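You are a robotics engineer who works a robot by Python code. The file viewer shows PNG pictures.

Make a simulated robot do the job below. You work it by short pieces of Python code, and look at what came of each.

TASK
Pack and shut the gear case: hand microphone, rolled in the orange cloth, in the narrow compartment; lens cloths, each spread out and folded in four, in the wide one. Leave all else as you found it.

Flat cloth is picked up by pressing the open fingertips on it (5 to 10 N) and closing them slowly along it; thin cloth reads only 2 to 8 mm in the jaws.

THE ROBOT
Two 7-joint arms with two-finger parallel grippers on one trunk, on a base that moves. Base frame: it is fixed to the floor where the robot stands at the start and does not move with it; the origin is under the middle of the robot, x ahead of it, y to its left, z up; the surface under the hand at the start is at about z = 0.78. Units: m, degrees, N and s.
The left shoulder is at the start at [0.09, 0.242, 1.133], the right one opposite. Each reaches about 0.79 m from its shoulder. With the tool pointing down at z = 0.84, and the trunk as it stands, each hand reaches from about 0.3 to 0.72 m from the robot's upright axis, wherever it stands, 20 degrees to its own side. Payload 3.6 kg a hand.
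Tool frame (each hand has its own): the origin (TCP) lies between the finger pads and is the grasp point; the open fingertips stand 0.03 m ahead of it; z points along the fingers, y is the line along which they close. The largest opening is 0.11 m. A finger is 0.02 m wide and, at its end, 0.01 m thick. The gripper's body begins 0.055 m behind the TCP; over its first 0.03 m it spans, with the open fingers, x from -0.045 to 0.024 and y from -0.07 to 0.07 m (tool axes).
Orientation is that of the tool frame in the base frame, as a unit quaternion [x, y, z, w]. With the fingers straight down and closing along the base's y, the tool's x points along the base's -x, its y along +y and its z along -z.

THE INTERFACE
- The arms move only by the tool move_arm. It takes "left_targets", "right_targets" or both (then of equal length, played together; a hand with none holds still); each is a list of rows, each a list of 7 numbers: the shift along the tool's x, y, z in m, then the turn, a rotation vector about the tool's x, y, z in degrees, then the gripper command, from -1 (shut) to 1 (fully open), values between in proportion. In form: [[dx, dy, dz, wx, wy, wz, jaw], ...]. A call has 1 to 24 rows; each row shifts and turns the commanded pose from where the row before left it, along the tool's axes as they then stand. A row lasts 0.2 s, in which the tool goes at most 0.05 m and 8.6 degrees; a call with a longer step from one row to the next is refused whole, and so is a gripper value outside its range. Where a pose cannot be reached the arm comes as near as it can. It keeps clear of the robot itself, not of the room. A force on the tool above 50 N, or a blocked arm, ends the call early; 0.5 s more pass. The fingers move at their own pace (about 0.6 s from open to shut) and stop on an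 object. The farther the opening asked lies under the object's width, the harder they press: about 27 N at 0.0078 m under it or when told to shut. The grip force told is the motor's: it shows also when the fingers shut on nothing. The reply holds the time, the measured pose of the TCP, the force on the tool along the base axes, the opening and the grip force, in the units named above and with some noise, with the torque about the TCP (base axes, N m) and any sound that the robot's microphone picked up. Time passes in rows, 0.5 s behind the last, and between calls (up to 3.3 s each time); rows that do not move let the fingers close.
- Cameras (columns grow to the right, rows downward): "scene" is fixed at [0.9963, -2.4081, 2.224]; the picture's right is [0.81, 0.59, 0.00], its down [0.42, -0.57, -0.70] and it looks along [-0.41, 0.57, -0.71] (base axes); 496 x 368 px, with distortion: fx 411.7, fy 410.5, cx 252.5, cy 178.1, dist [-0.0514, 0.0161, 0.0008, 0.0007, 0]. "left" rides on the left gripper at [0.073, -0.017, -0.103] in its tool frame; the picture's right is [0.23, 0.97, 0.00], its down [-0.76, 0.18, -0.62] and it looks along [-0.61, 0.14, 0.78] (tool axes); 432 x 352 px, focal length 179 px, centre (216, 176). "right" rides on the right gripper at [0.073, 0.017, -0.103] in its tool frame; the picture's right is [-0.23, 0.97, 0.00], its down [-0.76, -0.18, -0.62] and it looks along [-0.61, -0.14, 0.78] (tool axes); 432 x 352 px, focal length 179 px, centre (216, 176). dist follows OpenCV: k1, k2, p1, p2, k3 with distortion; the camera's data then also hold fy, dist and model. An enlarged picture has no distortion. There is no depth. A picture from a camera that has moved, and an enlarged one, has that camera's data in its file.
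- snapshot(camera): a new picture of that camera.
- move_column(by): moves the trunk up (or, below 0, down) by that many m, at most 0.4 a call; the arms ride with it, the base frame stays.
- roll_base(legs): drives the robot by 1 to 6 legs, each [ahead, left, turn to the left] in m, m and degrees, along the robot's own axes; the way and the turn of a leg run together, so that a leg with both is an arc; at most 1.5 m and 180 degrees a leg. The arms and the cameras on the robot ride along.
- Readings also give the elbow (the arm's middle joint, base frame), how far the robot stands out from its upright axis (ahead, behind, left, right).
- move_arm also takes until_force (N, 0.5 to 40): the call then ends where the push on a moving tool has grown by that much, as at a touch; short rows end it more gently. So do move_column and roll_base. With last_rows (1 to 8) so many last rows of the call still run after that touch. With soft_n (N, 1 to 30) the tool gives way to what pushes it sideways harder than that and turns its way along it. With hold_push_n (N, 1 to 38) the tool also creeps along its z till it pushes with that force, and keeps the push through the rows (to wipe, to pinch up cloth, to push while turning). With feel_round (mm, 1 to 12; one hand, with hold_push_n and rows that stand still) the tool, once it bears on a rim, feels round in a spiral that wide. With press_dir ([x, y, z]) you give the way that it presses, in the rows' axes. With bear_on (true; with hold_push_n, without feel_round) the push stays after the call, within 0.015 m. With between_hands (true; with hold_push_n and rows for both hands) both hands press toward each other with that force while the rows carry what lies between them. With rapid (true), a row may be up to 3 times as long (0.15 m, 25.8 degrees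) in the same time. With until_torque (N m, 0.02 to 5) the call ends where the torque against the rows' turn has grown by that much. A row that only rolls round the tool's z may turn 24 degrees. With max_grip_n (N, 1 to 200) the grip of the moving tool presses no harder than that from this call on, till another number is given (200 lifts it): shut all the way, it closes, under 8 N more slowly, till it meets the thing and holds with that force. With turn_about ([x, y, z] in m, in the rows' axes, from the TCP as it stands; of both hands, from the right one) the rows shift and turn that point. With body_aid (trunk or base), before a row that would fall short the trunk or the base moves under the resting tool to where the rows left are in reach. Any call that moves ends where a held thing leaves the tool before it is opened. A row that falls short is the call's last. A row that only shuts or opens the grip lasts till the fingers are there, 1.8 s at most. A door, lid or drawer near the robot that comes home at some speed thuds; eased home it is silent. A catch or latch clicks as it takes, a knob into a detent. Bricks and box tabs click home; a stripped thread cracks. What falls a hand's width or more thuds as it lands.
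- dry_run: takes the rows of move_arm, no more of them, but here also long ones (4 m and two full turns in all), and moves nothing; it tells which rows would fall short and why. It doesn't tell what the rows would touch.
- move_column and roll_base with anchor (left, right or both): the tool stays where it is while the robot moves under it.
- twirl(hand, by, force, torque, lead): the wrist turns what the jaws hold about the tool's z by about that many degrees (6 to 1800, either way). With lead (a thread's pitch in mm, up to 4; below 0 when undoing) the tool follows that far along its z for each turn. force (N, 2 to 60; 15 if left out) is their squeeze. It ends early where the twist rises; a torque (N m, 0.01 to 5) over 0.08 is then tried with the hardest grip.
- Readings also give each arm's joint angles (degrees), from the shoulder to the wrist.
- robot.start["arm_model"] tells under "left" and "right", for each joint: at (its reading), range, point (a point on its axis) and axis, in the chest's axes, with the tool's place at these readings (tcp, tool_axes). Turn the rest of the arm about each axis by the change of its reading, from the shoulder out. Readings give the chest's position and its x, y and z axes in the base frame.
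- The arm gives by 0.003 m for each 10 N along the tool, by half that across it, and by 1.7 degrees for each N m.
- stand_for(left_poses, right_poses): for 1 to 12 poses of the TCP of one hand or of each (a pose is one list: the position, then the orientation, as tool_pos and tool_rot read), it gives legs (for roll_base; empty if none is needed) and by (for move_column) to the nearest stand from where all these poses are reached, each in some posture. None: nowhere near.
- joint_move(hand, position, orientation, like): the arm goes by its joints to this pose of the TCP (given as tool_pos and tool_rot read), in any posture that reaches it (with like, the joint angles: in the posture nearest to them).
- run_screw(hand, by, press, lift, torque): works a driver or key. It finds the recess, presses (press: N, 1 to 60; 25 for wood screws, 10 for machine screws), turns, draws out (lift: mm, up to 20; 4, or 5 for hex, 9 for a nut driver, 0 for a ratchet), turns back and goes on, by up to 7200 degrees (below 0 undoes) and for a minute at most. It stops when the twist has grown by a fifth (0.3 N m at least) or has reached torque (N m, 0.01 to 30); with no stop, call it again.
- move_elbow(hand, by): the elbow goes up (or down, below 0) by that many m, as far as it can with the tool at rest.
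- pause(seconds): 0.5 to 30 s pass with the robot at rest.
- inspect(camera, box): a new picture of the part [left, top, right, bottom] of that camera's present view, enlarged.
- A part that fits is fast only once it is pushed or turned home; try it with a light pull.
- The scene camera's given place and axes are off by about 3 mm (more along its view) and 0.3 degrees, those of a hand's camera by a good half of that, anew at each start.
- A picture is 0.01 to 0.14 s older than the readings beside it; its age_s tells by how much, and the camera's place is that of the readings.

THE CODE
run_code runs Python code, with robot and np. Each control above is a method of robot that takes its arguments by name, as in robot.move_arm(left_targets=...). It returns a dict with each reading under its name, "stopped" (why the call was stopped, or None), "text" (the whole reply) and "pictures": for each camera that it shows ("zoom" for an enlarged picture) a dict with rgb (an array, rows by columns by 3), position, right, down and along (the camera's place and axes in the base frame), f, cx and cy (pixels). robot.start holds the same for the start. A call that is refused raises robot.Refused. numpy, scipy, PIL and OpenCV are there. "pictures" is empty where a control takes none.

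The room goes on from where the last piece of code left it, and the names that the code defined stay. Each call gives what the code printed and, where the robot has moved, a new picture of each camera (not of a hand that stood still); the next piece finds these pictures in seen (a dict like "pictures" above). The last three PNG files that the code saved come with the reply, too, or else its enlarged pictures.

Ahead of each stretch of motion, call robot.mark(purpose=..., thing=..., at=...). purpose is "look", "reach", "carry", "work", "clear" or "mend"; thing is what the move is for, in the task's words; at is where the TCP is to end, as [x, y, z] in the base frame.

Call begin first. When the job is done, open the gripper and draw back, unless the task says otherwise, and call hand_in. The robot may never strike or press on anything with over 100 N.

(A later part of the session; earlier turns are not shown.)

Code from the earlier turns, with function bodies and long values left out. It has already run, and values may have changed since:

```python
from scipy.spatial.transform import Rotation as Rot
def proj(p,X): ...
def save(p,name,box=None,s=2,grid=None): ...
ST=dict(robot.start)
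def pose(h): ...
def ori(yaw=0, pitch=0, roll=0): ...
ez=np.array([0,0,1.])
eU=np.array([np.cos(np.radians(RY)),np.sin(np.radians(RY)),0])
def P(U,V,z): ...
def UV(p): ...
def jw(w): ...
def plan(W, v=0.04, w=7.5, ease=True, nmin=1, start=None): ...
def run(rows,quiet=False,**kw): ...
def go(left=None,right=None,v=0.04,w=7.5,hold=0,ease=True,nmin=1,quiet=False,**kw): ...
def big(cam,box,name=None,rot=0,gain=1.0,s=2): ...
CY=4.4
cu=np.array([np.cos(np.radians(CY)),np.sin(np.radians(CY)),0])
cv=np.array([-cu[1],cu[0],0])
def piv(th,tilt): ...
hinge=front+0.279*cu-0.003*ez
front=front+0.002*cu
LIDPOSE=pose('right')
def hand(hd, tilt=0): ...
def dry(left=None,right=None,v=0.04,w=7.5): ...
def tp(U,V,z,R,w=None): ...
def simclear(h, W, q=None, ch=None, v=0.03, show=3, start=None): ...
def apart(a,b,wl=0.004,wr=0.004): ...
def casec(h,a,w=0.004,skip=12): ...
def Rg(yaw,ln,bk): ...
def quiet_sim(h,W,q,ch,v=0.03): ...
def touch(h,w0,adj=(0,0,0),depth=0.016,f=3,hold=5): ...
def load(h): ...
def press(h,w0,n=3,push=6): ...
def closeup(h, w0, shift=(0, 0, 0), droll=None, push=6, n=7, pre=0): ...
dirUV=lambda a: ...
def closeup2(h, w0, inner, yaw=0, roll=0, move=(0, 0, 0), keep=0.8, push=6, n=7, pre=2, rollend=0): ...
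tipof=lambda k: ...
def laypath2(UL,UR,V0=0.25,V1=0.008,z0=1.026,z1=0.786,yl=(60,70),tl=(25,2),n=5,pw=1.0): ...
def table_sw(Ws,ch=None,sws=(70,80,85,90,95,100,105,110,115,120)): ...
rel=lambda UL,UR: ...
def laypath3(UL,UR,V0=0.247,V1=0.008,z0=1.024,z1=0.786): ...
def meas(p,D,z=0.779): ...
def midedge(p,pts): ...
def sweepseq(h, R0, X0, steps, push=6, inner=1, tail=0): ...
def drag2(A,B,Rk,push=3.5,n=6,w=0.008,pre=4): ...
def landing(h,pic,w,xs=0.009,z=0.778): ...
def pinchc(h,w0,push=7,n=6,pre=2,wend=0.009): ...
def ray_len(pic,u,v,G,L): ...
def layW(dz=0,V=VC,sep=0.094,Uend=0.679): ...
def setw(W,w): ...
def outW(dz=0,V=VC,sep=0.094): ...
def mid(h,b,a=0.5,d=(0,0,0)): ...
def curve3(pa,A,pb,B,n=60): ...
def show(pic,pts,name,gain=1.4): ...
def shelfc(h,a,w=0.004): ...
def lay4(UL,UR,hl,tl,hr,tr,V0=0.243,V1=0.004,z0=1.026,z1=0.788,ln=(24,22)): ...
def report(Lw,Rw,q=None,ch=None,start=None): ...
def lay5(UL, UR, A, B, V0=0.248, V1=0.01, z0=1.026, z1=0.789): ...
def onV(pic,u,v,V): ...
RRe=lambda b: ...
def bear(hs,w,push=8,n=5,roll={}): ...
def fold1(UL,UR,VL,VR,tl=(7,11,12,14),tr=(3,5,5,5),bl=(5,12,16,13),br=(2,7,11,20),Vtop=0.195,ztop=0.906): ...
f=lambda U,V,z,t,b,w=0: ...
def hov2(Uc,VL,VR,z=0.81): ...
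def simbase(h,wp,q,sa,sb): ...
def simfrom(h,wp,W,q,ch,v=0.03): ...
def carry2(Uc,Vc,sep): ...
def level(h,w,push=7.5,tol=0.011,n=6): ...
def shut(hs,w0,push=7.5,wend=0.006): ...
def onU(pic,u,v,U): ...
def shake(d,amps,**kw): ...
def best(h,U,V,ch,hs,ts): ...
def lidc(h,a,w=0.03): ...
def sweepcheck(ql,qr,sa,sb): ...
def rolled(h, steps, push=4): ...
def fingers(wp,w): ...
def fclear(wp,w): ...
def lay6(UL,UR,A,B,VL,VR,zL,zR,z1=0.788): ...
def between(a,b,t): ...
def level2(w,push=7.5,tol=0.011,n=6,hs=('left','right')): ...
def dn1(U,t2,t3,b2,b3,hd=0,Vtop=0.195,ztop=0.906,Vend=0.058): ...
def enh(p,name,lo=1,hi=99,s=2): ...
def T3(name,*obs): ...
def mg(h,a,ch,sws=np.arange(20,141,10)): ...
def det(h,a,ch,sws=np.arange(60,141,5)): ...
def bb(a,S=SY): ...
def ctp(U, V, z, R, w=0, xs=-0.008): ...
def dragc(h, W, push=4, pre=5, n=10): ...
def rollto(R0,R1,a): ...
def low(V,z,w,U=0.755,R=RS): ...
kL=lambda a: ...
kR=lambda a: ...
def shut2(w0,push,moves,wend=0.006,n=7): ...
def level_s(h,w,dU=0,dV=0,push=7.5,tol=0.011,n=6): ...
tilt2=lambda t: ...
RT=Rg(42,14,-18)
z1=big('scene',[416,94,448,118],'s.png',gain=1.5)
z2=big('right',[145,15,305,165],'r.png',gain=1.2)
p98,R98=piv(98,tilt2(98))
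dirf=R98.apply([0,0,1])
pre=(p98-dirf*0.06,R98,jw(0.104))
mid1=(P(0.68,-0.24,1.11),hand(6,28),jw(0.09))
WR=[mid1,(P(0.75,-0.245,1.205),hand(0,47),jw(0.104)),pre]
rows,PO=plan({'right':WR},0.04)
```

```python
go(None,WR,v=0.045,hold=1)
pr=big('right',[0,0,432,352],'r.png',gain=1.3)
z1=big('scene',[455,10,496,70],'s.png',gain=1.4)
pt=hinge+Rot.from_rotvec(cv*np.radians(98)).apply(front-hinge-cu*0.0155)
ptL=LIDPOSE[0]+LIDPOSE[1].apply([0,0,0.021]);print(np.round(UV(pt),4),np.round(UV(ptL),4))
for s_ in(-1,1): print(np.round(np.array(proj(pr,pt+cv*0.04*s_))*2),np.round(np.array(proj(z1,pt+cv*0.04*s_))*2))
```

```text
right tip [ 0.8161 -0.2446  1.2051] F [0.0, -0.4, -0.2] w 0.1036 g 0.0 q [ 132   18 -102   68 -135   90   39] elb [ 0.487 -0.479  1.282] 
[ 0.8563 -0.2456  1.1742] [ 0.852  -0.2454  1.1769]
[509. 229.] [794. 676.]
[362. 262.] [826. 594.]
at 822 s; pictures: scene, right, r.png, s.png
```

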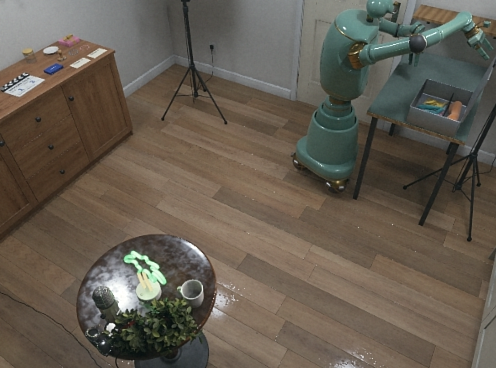

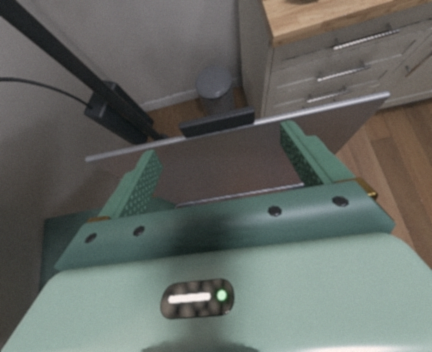

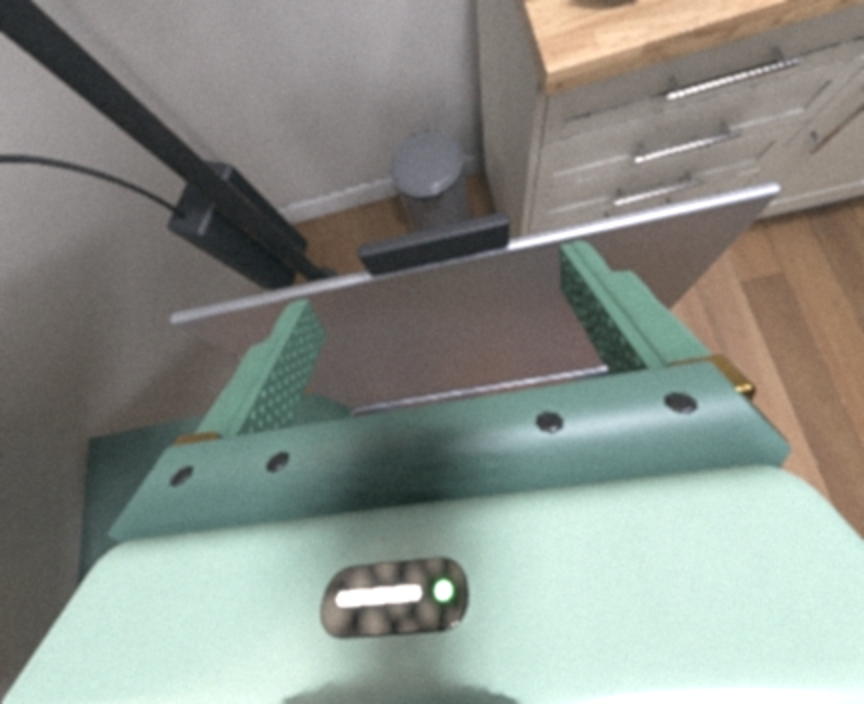

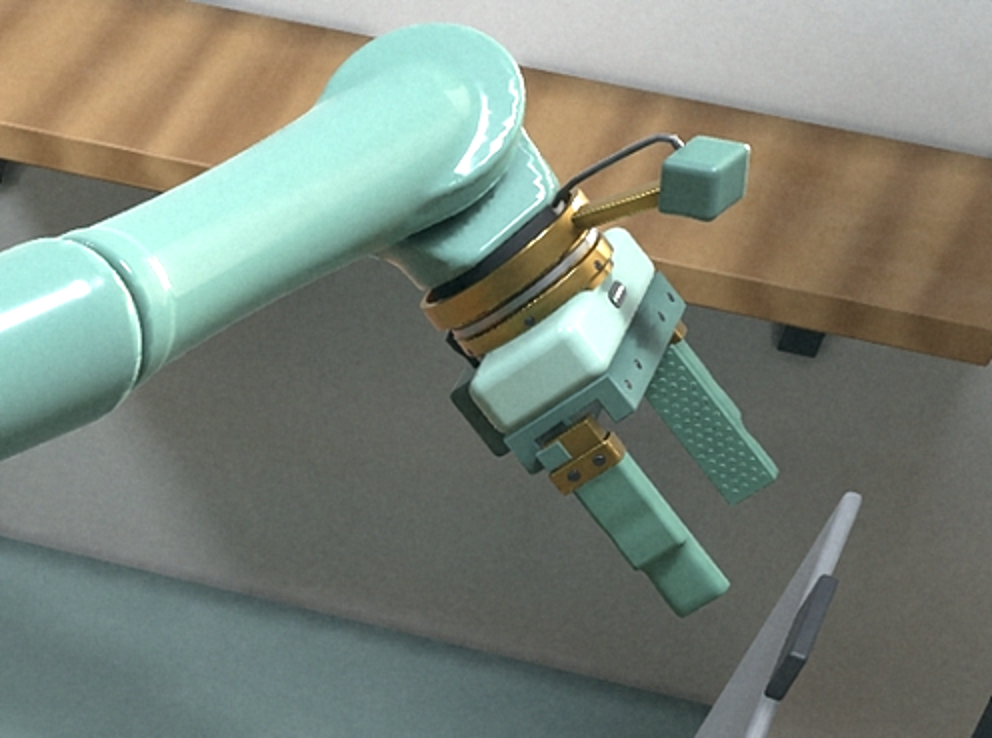

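```python
z2=big('right',[165,90,275,150],'r.png',gain=1.3)
z1=big('scene',[483,48,493,70],'s.png',gain=1.5)
print(z2['rgb'].shape,z1['rgb'].shape)
for s_ in(-1,1): print(np.round(np.array(proj(z2,pt+cv*0.04*s_))*2),np.round(np.array(proj(z1,pt+cv*0.04*s_))*2))
```

```text
(352, 432, 3) (369, 496, 3)
[703. 307.] [706. 564.]
[127. 439.] [787. 356.]
at 822 s; pictures: r.png, s.png
```

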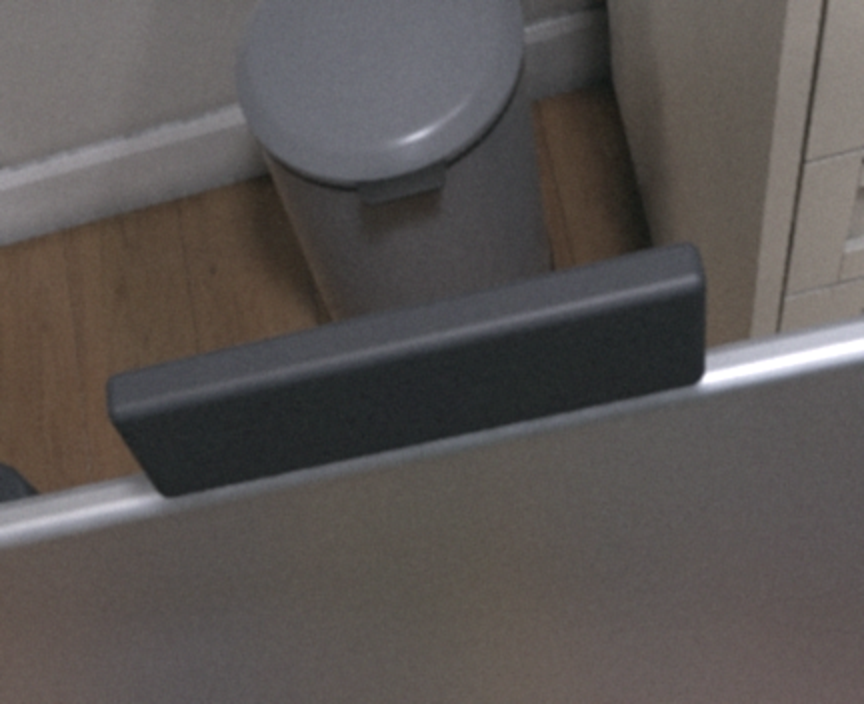

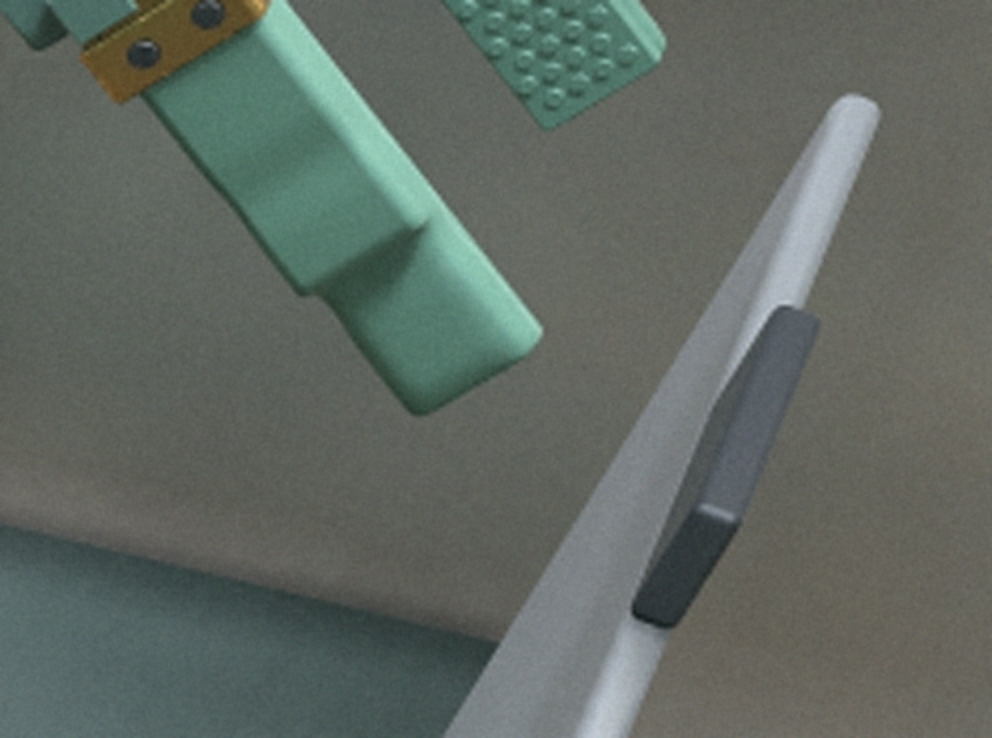

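```python
a=T3('top -V',(z2,703,281),(z1,699,509));b=T3('bot -V',(z2,703,383),(z1,632,612));c=T3('top +V',(z2,110,416),(z1,775,309));d_=T3('top out -V',(z2,697,245),(z1,740,520))
print(np.round(UV(hinge),4))
ths=np.r_[np.linspace(98,10,18),6,3,1,0]
WA=[(*piv(t,tilt2(t)),-1) for t in ths]
p98,R98=piv(98,tilt2(98))
q=simclear('right',[(p98,R98,jw(0.104))]+WA,show=3)
```

```text
top -V [ 0.853 -0.285  1.183] [0.0013, 0.0013]
bot -V [ 0.85  -0.285  1.164] [0.001, 0.001]
top +V [ 0.853 -0.207  1.183] [0.0017, 0.0017]
top out -V [ 0.858 -0.285  1.183] [0.0008, 0.0008]
[ 0.8126 -0.2451  0.885 ]
   0 [ 0.81 -0.24  1.21] err0.000 sw122 clr536 [ 129   17 -102   63 -136   87   38] [ 0.49 -0.47  1.27]
   3 [ 0.81 -0.25  1.19] err0.000 sw122 clr533 [ 128   17 -102   64 -134   88   37] [ 0.5  -0.47  1.26]
   6 [ 0.72 -0.24  1.18] err0.000 sw129 clr538 [ 134   22 -101   82 -129  101   41] [ 0.48 -0.5   1.29]
   9 [ 0.64 -0.24  1.15] err0.000 sw133 clr529 [ 134   26  -99   97 -124  108   49] [ 0.48 -0.52  1.28]
   12 [ 0.57 -0.24  1.08] err0.000 sw130 clr513 [ 128   28  -97  109 -122  109   59] [ 0.49 -0.53  1.26]
   15 [ 0.53 -0.24  1.01] err0.000 sw124 clr496 [ 119   28  -97  117 -123  105   69] [ 0.51 -0.53  1.21]
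   18 [ 0.52 -0.24  0.92] err0.000 sw118 clr488 [ 108   28 -101  118 -128   99   74] [ 0.52 -0.52  1.16]
   19 [ 0.52 -0.24  0.91] err0.000 sw117 clr488 [ 106   28 -102  117 -128   98   74] [ 0.52 -0.52  1.15]
right min clearance 488 mm max err 0.000 end swivel 117
at 822 s; pictures: none, as the robot has not moved
```

```python
def piv2(th,rad,tl):
    pt=hinge+Rot.from_rotvec(cv*np.radians(th)).apply(-cu*rad+ez*0.003)
    R=ori(CY,tl)*Rot.from_euler('z',180,degrees=True)
    return pt-R.apply([0,0,0.021]),R
g_=piv2(97.7,0.2968,52);print(np.round(UV(g_[0]+g_[1].apply([0,0,0.021])),4))
robot.mark(purpose="reach",thing="gear case lid's tab",at=[float(x) for x in g_[0]])
r=go(None,[(*g_,jw(0.102))],v=0.02,until_force=5)
if not r['stopped']:
    run({'right':[[0,0,0,0,0,0,-1]]},max_grip_n=16)
z1=big('scene',[480,45,496,70],'s.png',gain=1.5)
pr=big('right',[0,0,432,352],'r.png',gain=1.3)
```

```text
[ 0.8553 -0.2456  1.1787]
  right tip [ 0.8627 -0.2453  1.1733] F [-0.2, 0.1, 0.0] w 0.1019 g 0.0 q [ 126   14 -101   56 -135   82   36] elb [ 0.502 -0.457  1.253] 
  right tip [ 0.8625 -0.2459  1.174 ] F [-0.1, -1.9, 1.0] w 0.0798 g 16.5 q [ 126   14 -101   56 -135   82   36] elb [ 0.502 -0.457  1.253]
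at 827 s; pictures: scene, right, s.png, r.png
```

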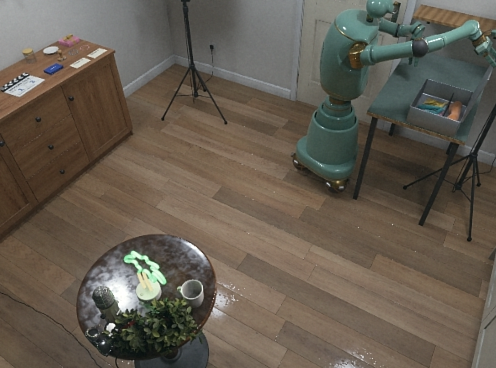

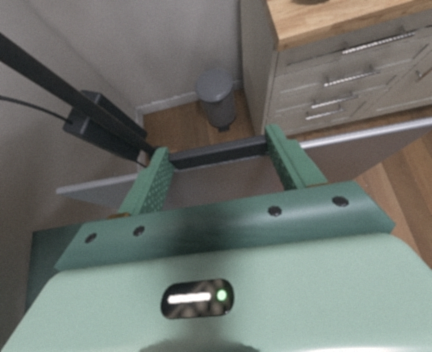

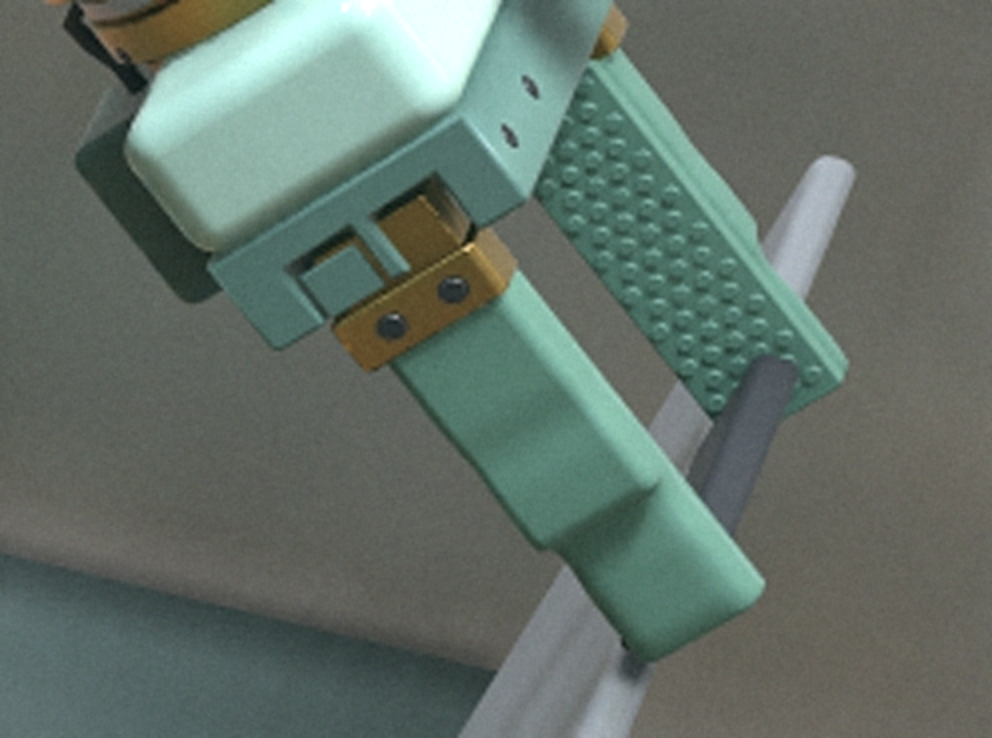

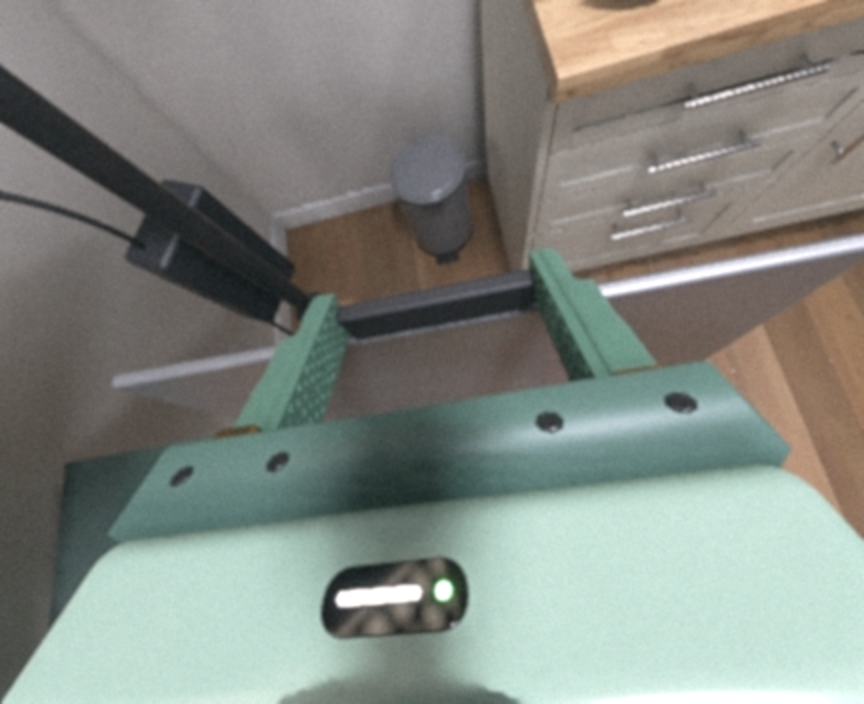

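```python
rad=lambda t: float(np.interp(t,[0,98],[0.2945,0.2968]))
robot.mark(purpose="work",thing="gear case lid (shut)",at=[float(x) for x in piv2(0,rad(0),8)[0]])
WA=[(*piv2(t,rad(t),tilt2(t)),-1) for t in np.linspace(93,35,13)]
print(dry(None,WA))
r=go(None,WA,v=0.025,hold=1)
def rf(th):
    F=np.array(ST['right_force']);er=Rot.from_rotvec(cv*np.radians(th)).apply(-cu);et=np.cross(cv,er);print('radial %.1f tang %.1f axial %.1f'%(F@er,F@et,F@cv))
rf(35)
z1=big('scene',[404,50,496,141],'s.png',gain=1.3)
```

```text
True
  right tip [ 0.5761 -0.2418  1.0473] F [0.8, 0.4, -1.2] w 0.0801 g 16.9 q [ 128   28  -97  111 -122  109   61] elb [ 0.495 -0.53   1.256] 
radial -1.4 tang -0.5 axial 0.3
at 830 s; pictures: scene, right, s.png
```

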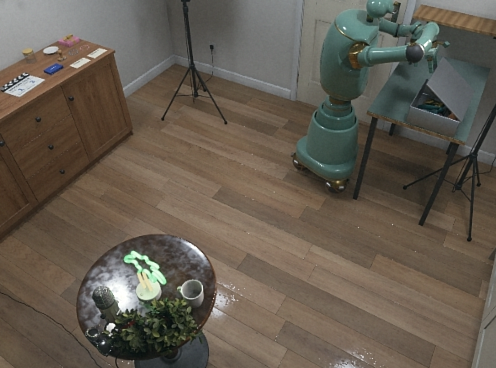

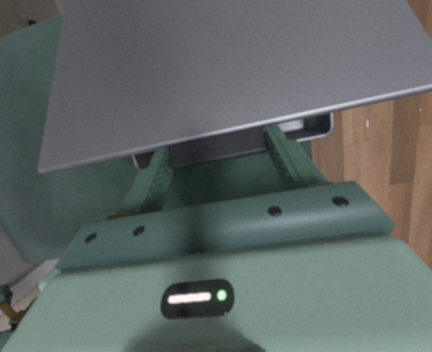

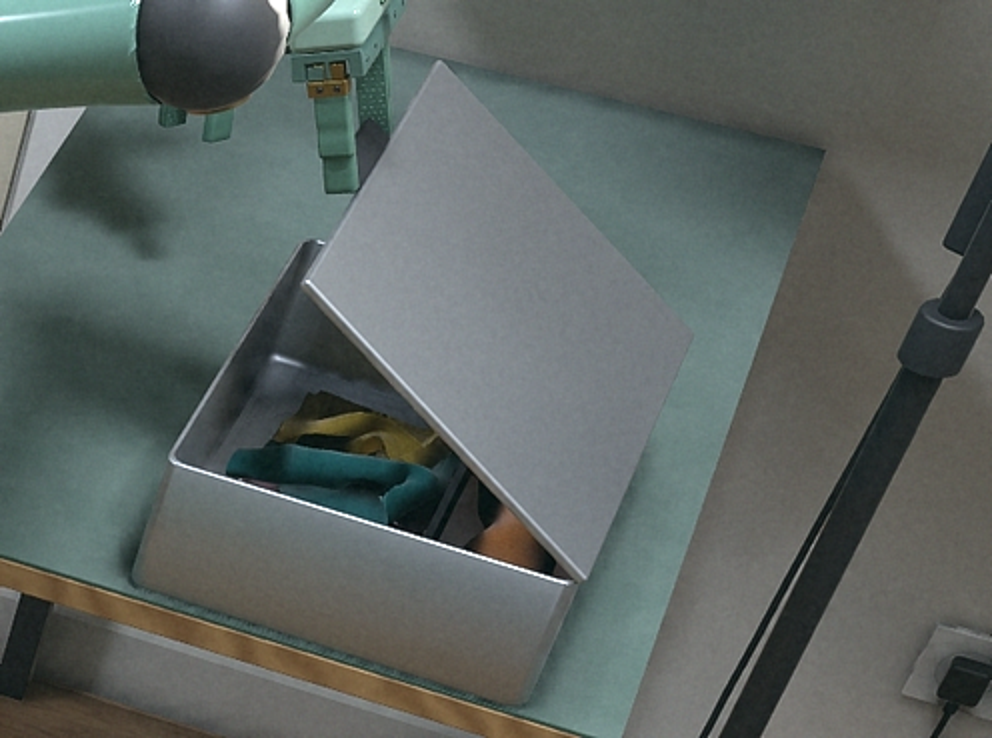

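```python
WA=[(*piv2(t,rad(t),tilt2(t)),-1) for t in np.linspace(30,3,7)]
r=go(None,WA,v=0.02)
rf(3)
WB=[(*piv2(t,rad(0),8),-1) for t in (1.5,0,-1.0)]
r=go(None,WB,v=0.003,ease=False,until_force=5)
rf(0);print(r['text'][-400:])
z1=big('scene',[400,60,490,141],'s.png',gain=1.3)
pr=big('right',[0,0,432,352],'r.png',gain=1.2)
```

```text
right tip [ 0.5206 -0.2411  0.8939] F [1.2, -2.9, -0.6] w 0.0798 g 16.2 q [ 108   28 -101  118 -128  100   74] elb [ 0.521 -0.523  1.159] 
radial -1.0 tang -0.5 axial -3.0
STOPPED: stopped in row 5 (right hand): the force on the tool changed by as much as was asked; the commanded pose now l
  right tip [ 0.52   -0.2411  0.8854] F [2.4, -1.3, -1.0] w 0.0798 g 16.0 q [ 107   28 -101  118 -128   98   74] elb [ 0.521 -0.526  1.152] 
radial -2.3 tang -1.0 axial -1.5
, up): [-0.248, 0.515]
robot x, y, heading: [0.0895, -0.251, 18.5]
stands out: [0.52, 0.31, 0.53, 0.42]
chest position: [0.1601, -0.2301, 1.1351]
chest axes: [[0.9298, 0.3101, -0.1985], [-0.3163, 0.9486, 0.0001], [0.1883, 0.0627, 0.9801]]
stopped in row 5 (right hand): the force on the tool changed by as much as was asked; the commanded pose now lies on the row's line, as far along as the tool got
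at 834 s; pictures: scene, right, s.png, r.png
```

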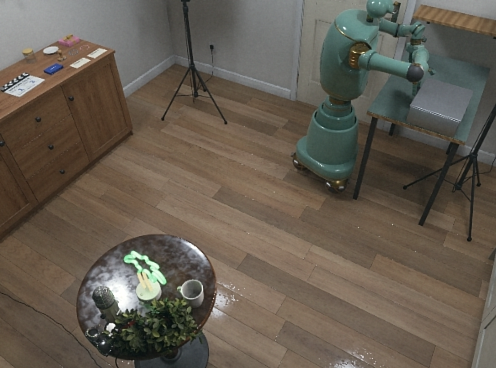

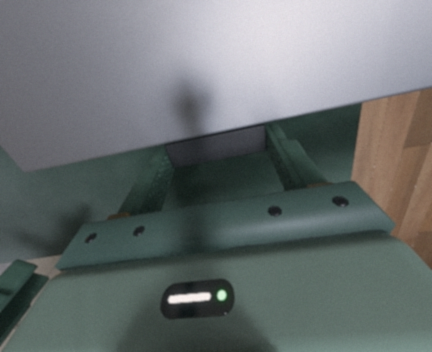

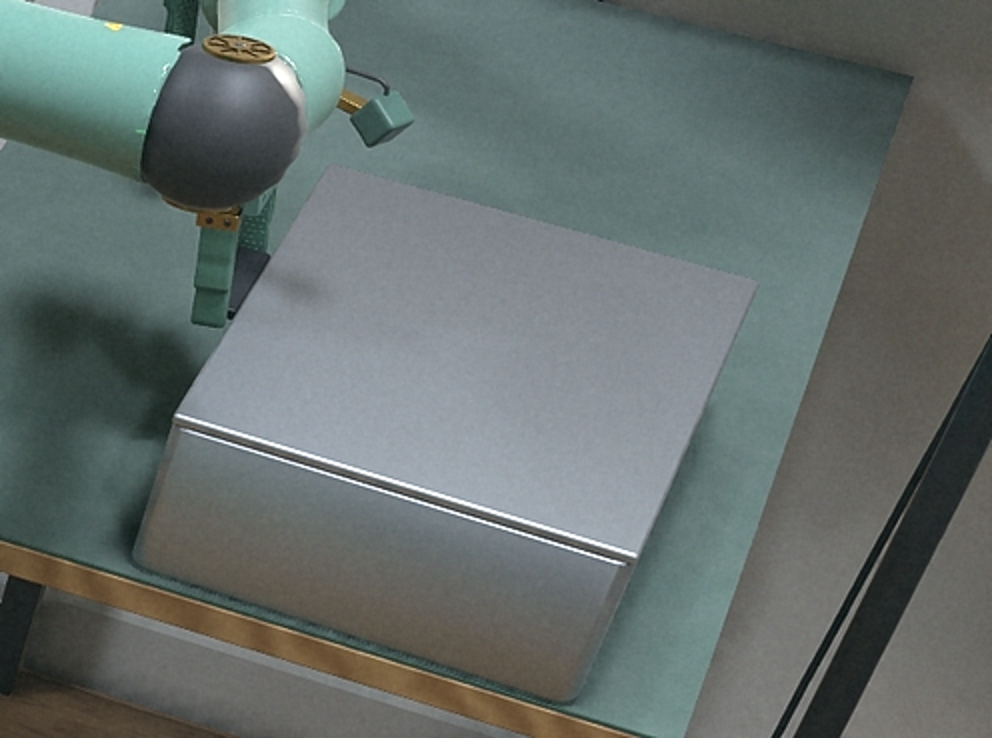

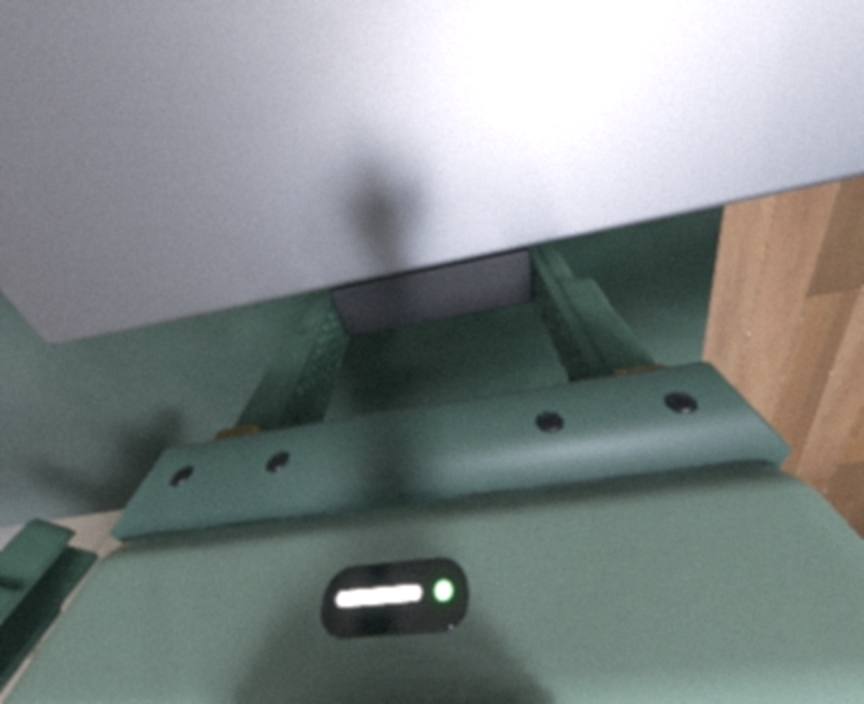

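```python
print(r['text'])
z1=big('scene',[402,98,462,128],'s.png',gain=1.3)
s0=robot.start['pictures']['scene'];s1=robot.snapshot(camera='scene')['pictures']['scene']
a=np.asarray(s0['rgb'])[70:145,395:490];b=np.asarray(s1['rgb'])[70:145,395:490]
save(np.hstack([a,b]),'c.png',s=6)
```

```text
t: 834.3
left_tool_pos: [0.4229, 0.0427, 0.9395]
left_tool_rot: [0.867, 0.484, 0.043, 0.115]
left_force: [-0.2, 0.0, 0.2]
left_torque: [0.0, -0.03, 0.01]
left_gripper_width: 0.0403
left_finger_force: 0.1
left_joint angles: [60.5, 46.1, -44.2, 133.0, 122.0, -131.0, -21.0]
left_elbow: [0.2131, 0.265, 0.996]
right_tool_pos: [0.5352, -0.1943, 0.9151]
right_tool_rot: [0.997, 0.039, 0.07, -0.004]
right_force: [2.4, -1.3, -1.0]
right_torque: [-0.28, -0.13, -0.28]
right_gripper_width: 0.0798
right_finger_force: 16.0
right_joint angles: [106.6, 27.9, -101.0, 117.5, -127.9, 98.5, 74.1]
right_elbow: [0.566, -0.4772, 1.1519]
right joints allow a turn about the tool's z of: [120.0, -260.0]
trunk travel left (down, up): [-0.248, 0.515]
robot x, y, heading: [0.0895, -0.251, 18.5]
stands out: [0.52, 0.31, 0.53, 0.42]
chest position: [0.1601, -0.2301, 1.1351]
chest axes: [[0.9298, 0.3101, -0.1985], [-0.3163, 0.9486, 0.0001], [0.1883, 0.0627, 0.9801]]
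stopped in row 5 (right hand): the force on the tool changed by as much as was asked; the commanded pose now lies on the row's line, as far along as the tool got
at 834 s; pictures: s.png, c.png
```

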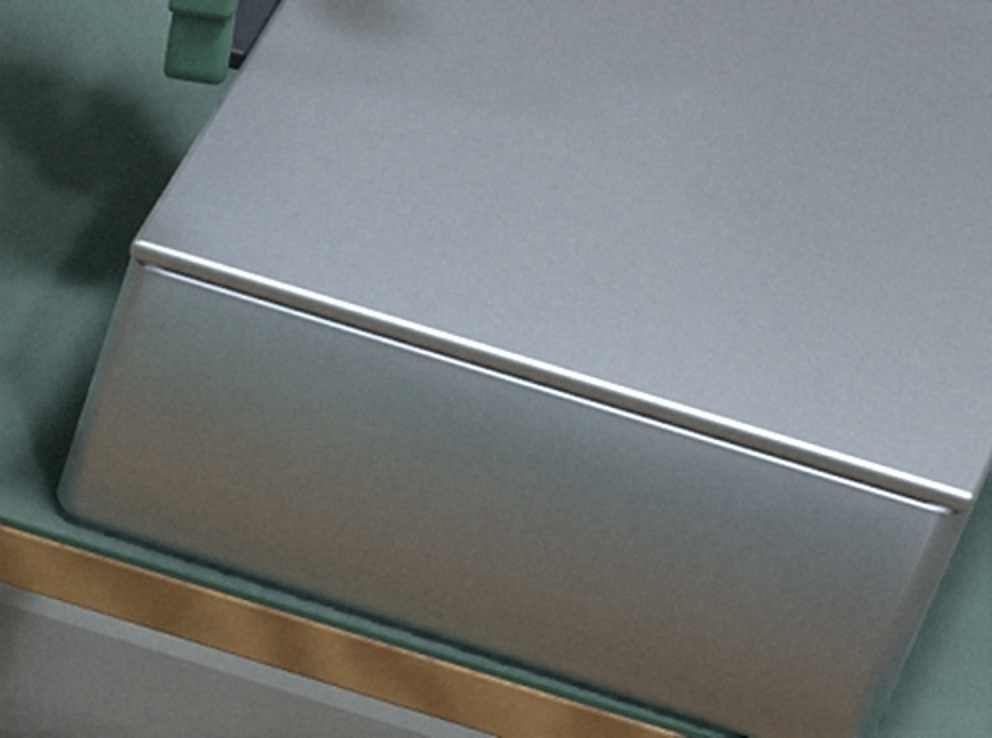

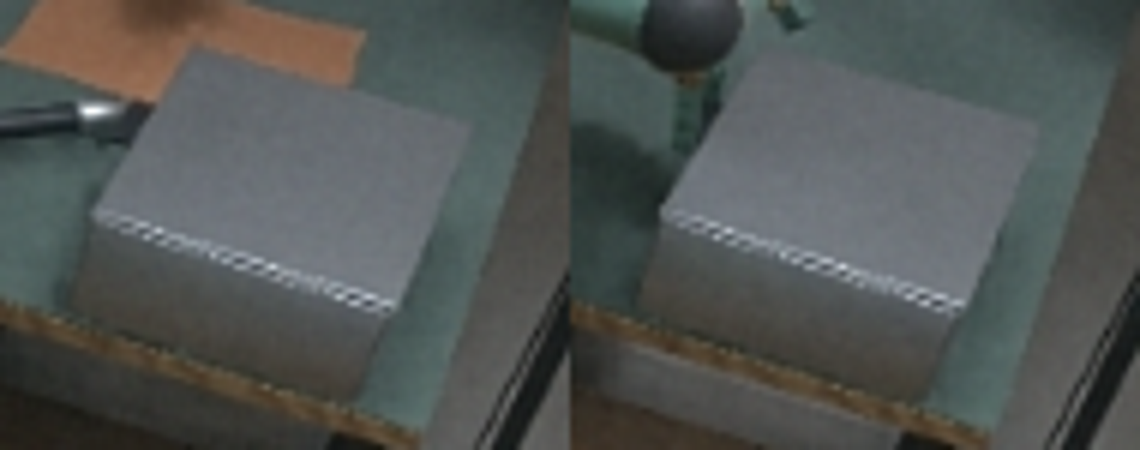

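```python
p_,R_=pose('right')
WR=[(p_-eU*0.02+ez*0.012,R_,1.0),(p_-eU*0.05+ez*0.085,hand(0,2),1.0)]
pL,RL_=pose('left');WL=[(pL,RL_,0.4),(pL,RL_,1.0)]
print(dry(None,WR),quiet_sim('right',WR,None,None)[0],apart((pL,RL_),WR[-1],0.11,0.11))
robot.mark(purpose="clear",thing="gear case lid",at=[float(x) for x in WR[-1][0]])
run({'right':[[0,0,0,0,0,0,jw(0.104)]]},True,max_grip_n=200)
go(WL,WR,v=0.035,hold=1)
z1=big('scene',[360,0,496,150],'t.png',gain=1.3)
z2=big('scene',[402,98,462,128],'s.png',gain=1.3)
s1=robot.snapshot(camera='scene')['pictures']['scene']
save(np.vstack([np.asarray(s0['rgb']),np.asarray(s1['rgb'])]),'c.png',s=2)
```

```text
True right min clearance 488 mm max err 0.000 end swivel 121 0.121529547346491
  left tip [ 0.4304 -0.0004  0.9103] F [0.1, 0.2, -0.3] w 0.1095 g 0.0 q [  60   46  -44  133  122 -131  -21] elb [0.236 0.245 0.996] clr 0.060
  right tip [ 0.4666 -0.2427  0.97  ] F [0.2, 0.1, -0.4] w 0.1098 g 0.0 q [ 114   28  -91  122 -114  107   73] elb [ 0.515 -0.529  1.193]
at 836 s; pictures: scene, right, left, t.png, s.png, c.png
```

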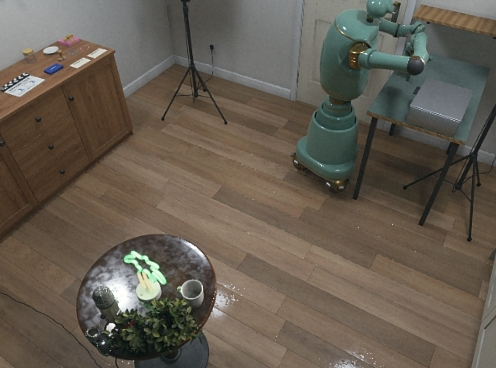

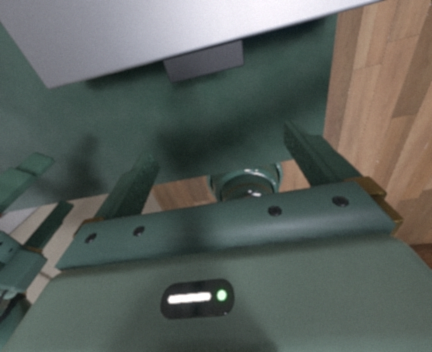

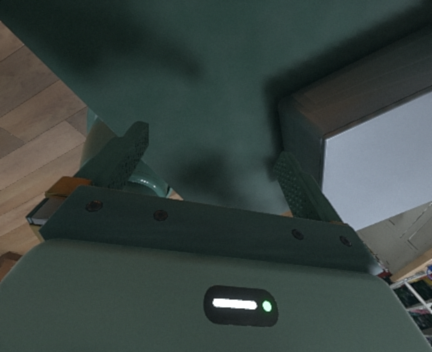

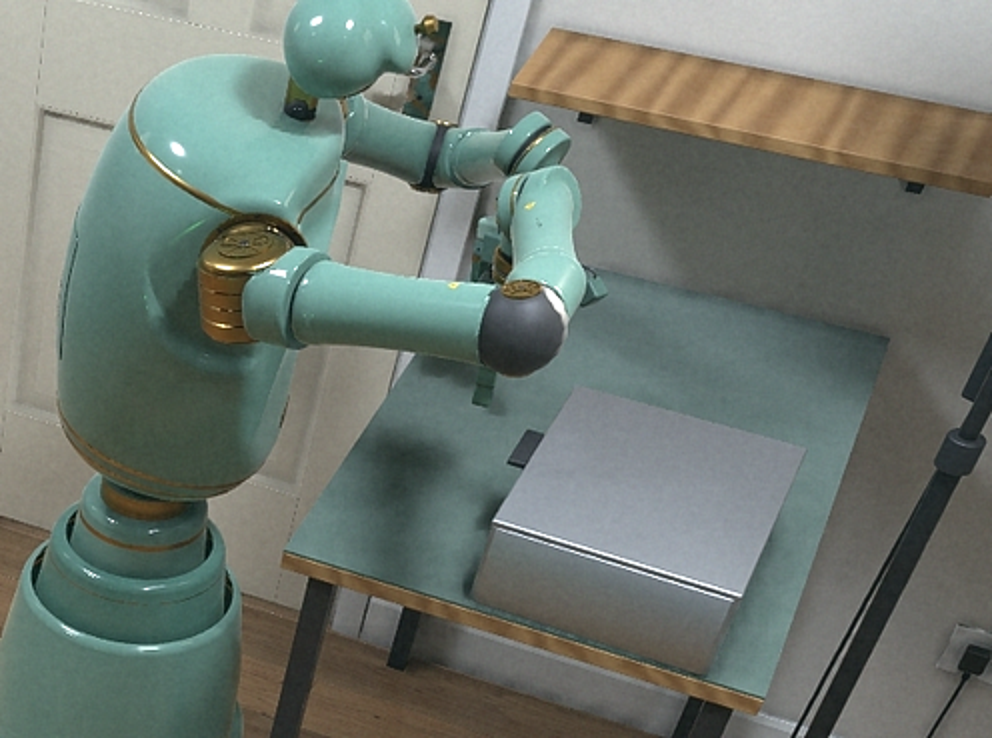

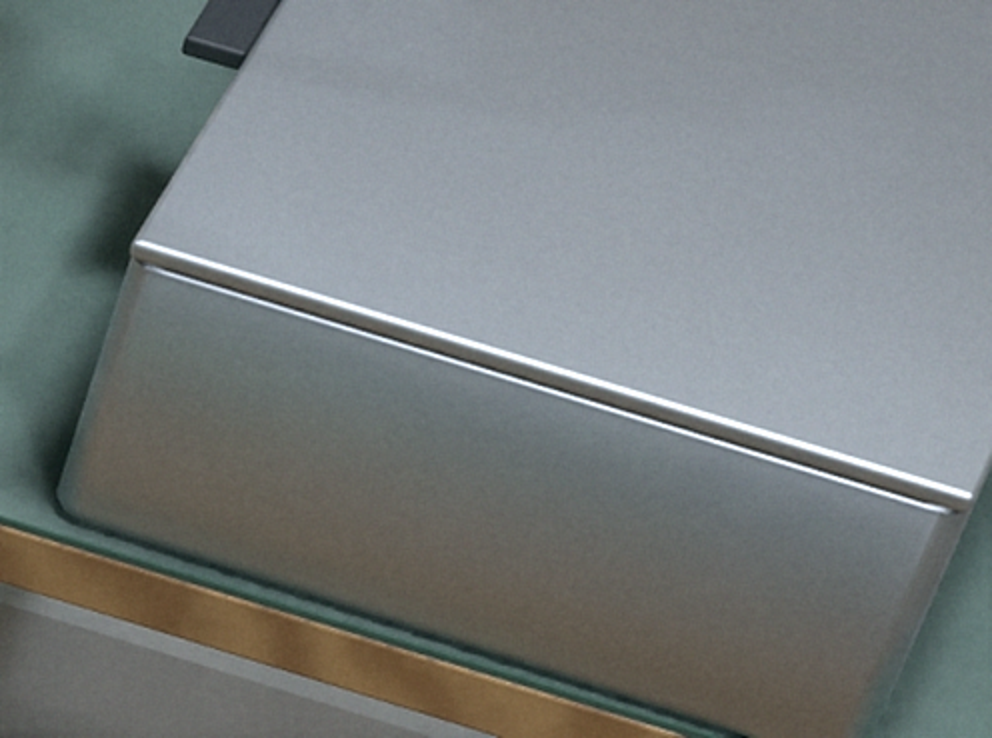

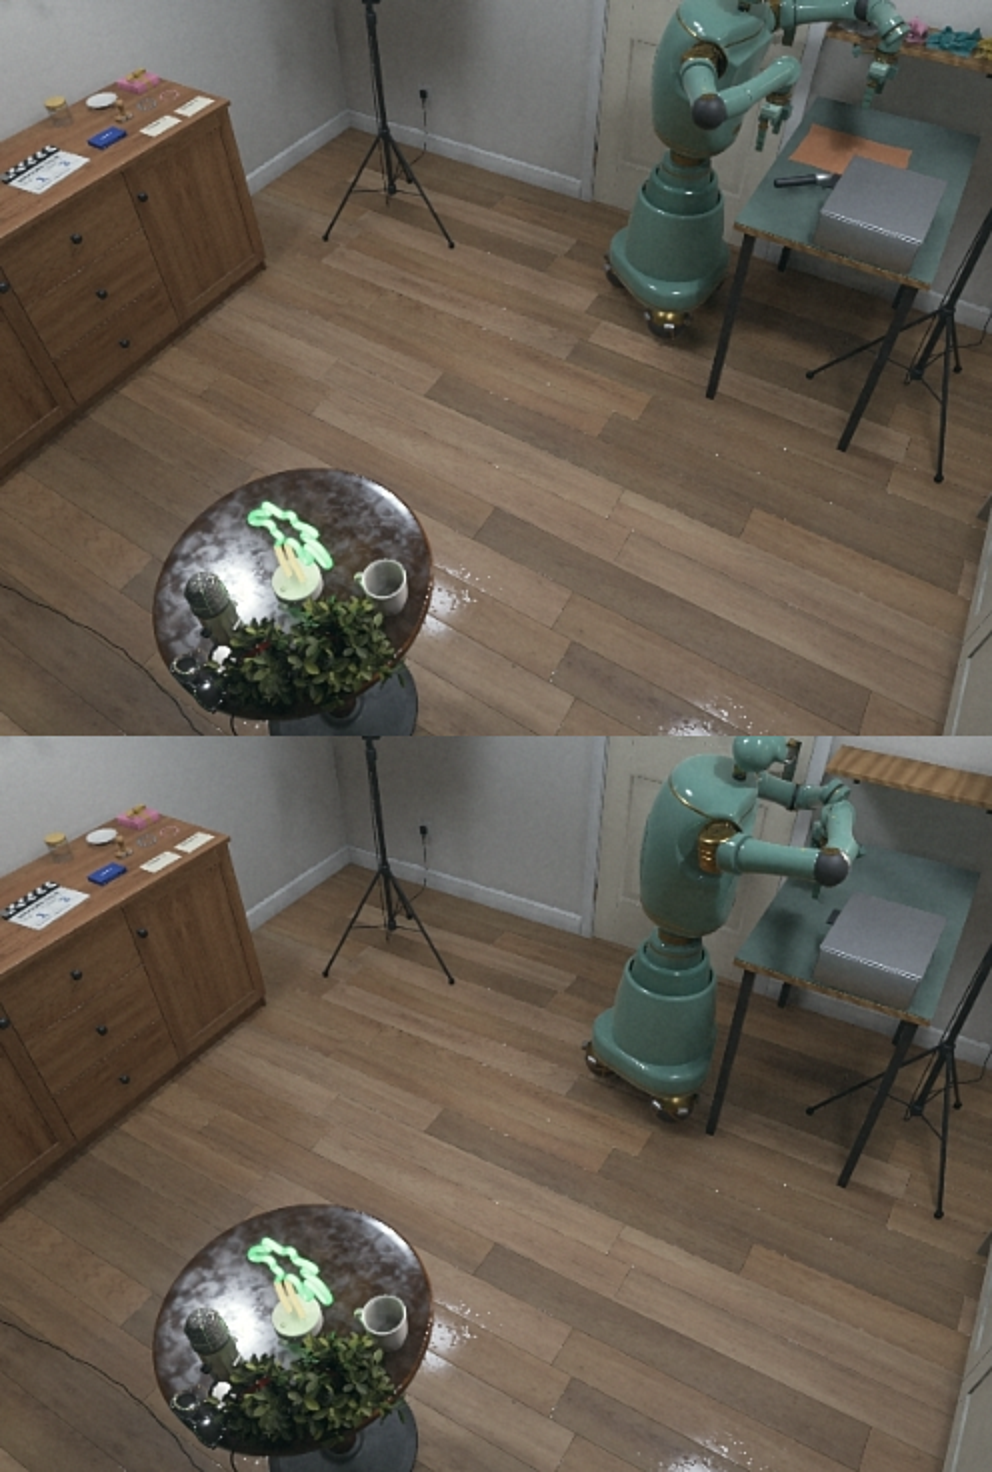

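Request:
hand_in()

```text
Handed in.
```

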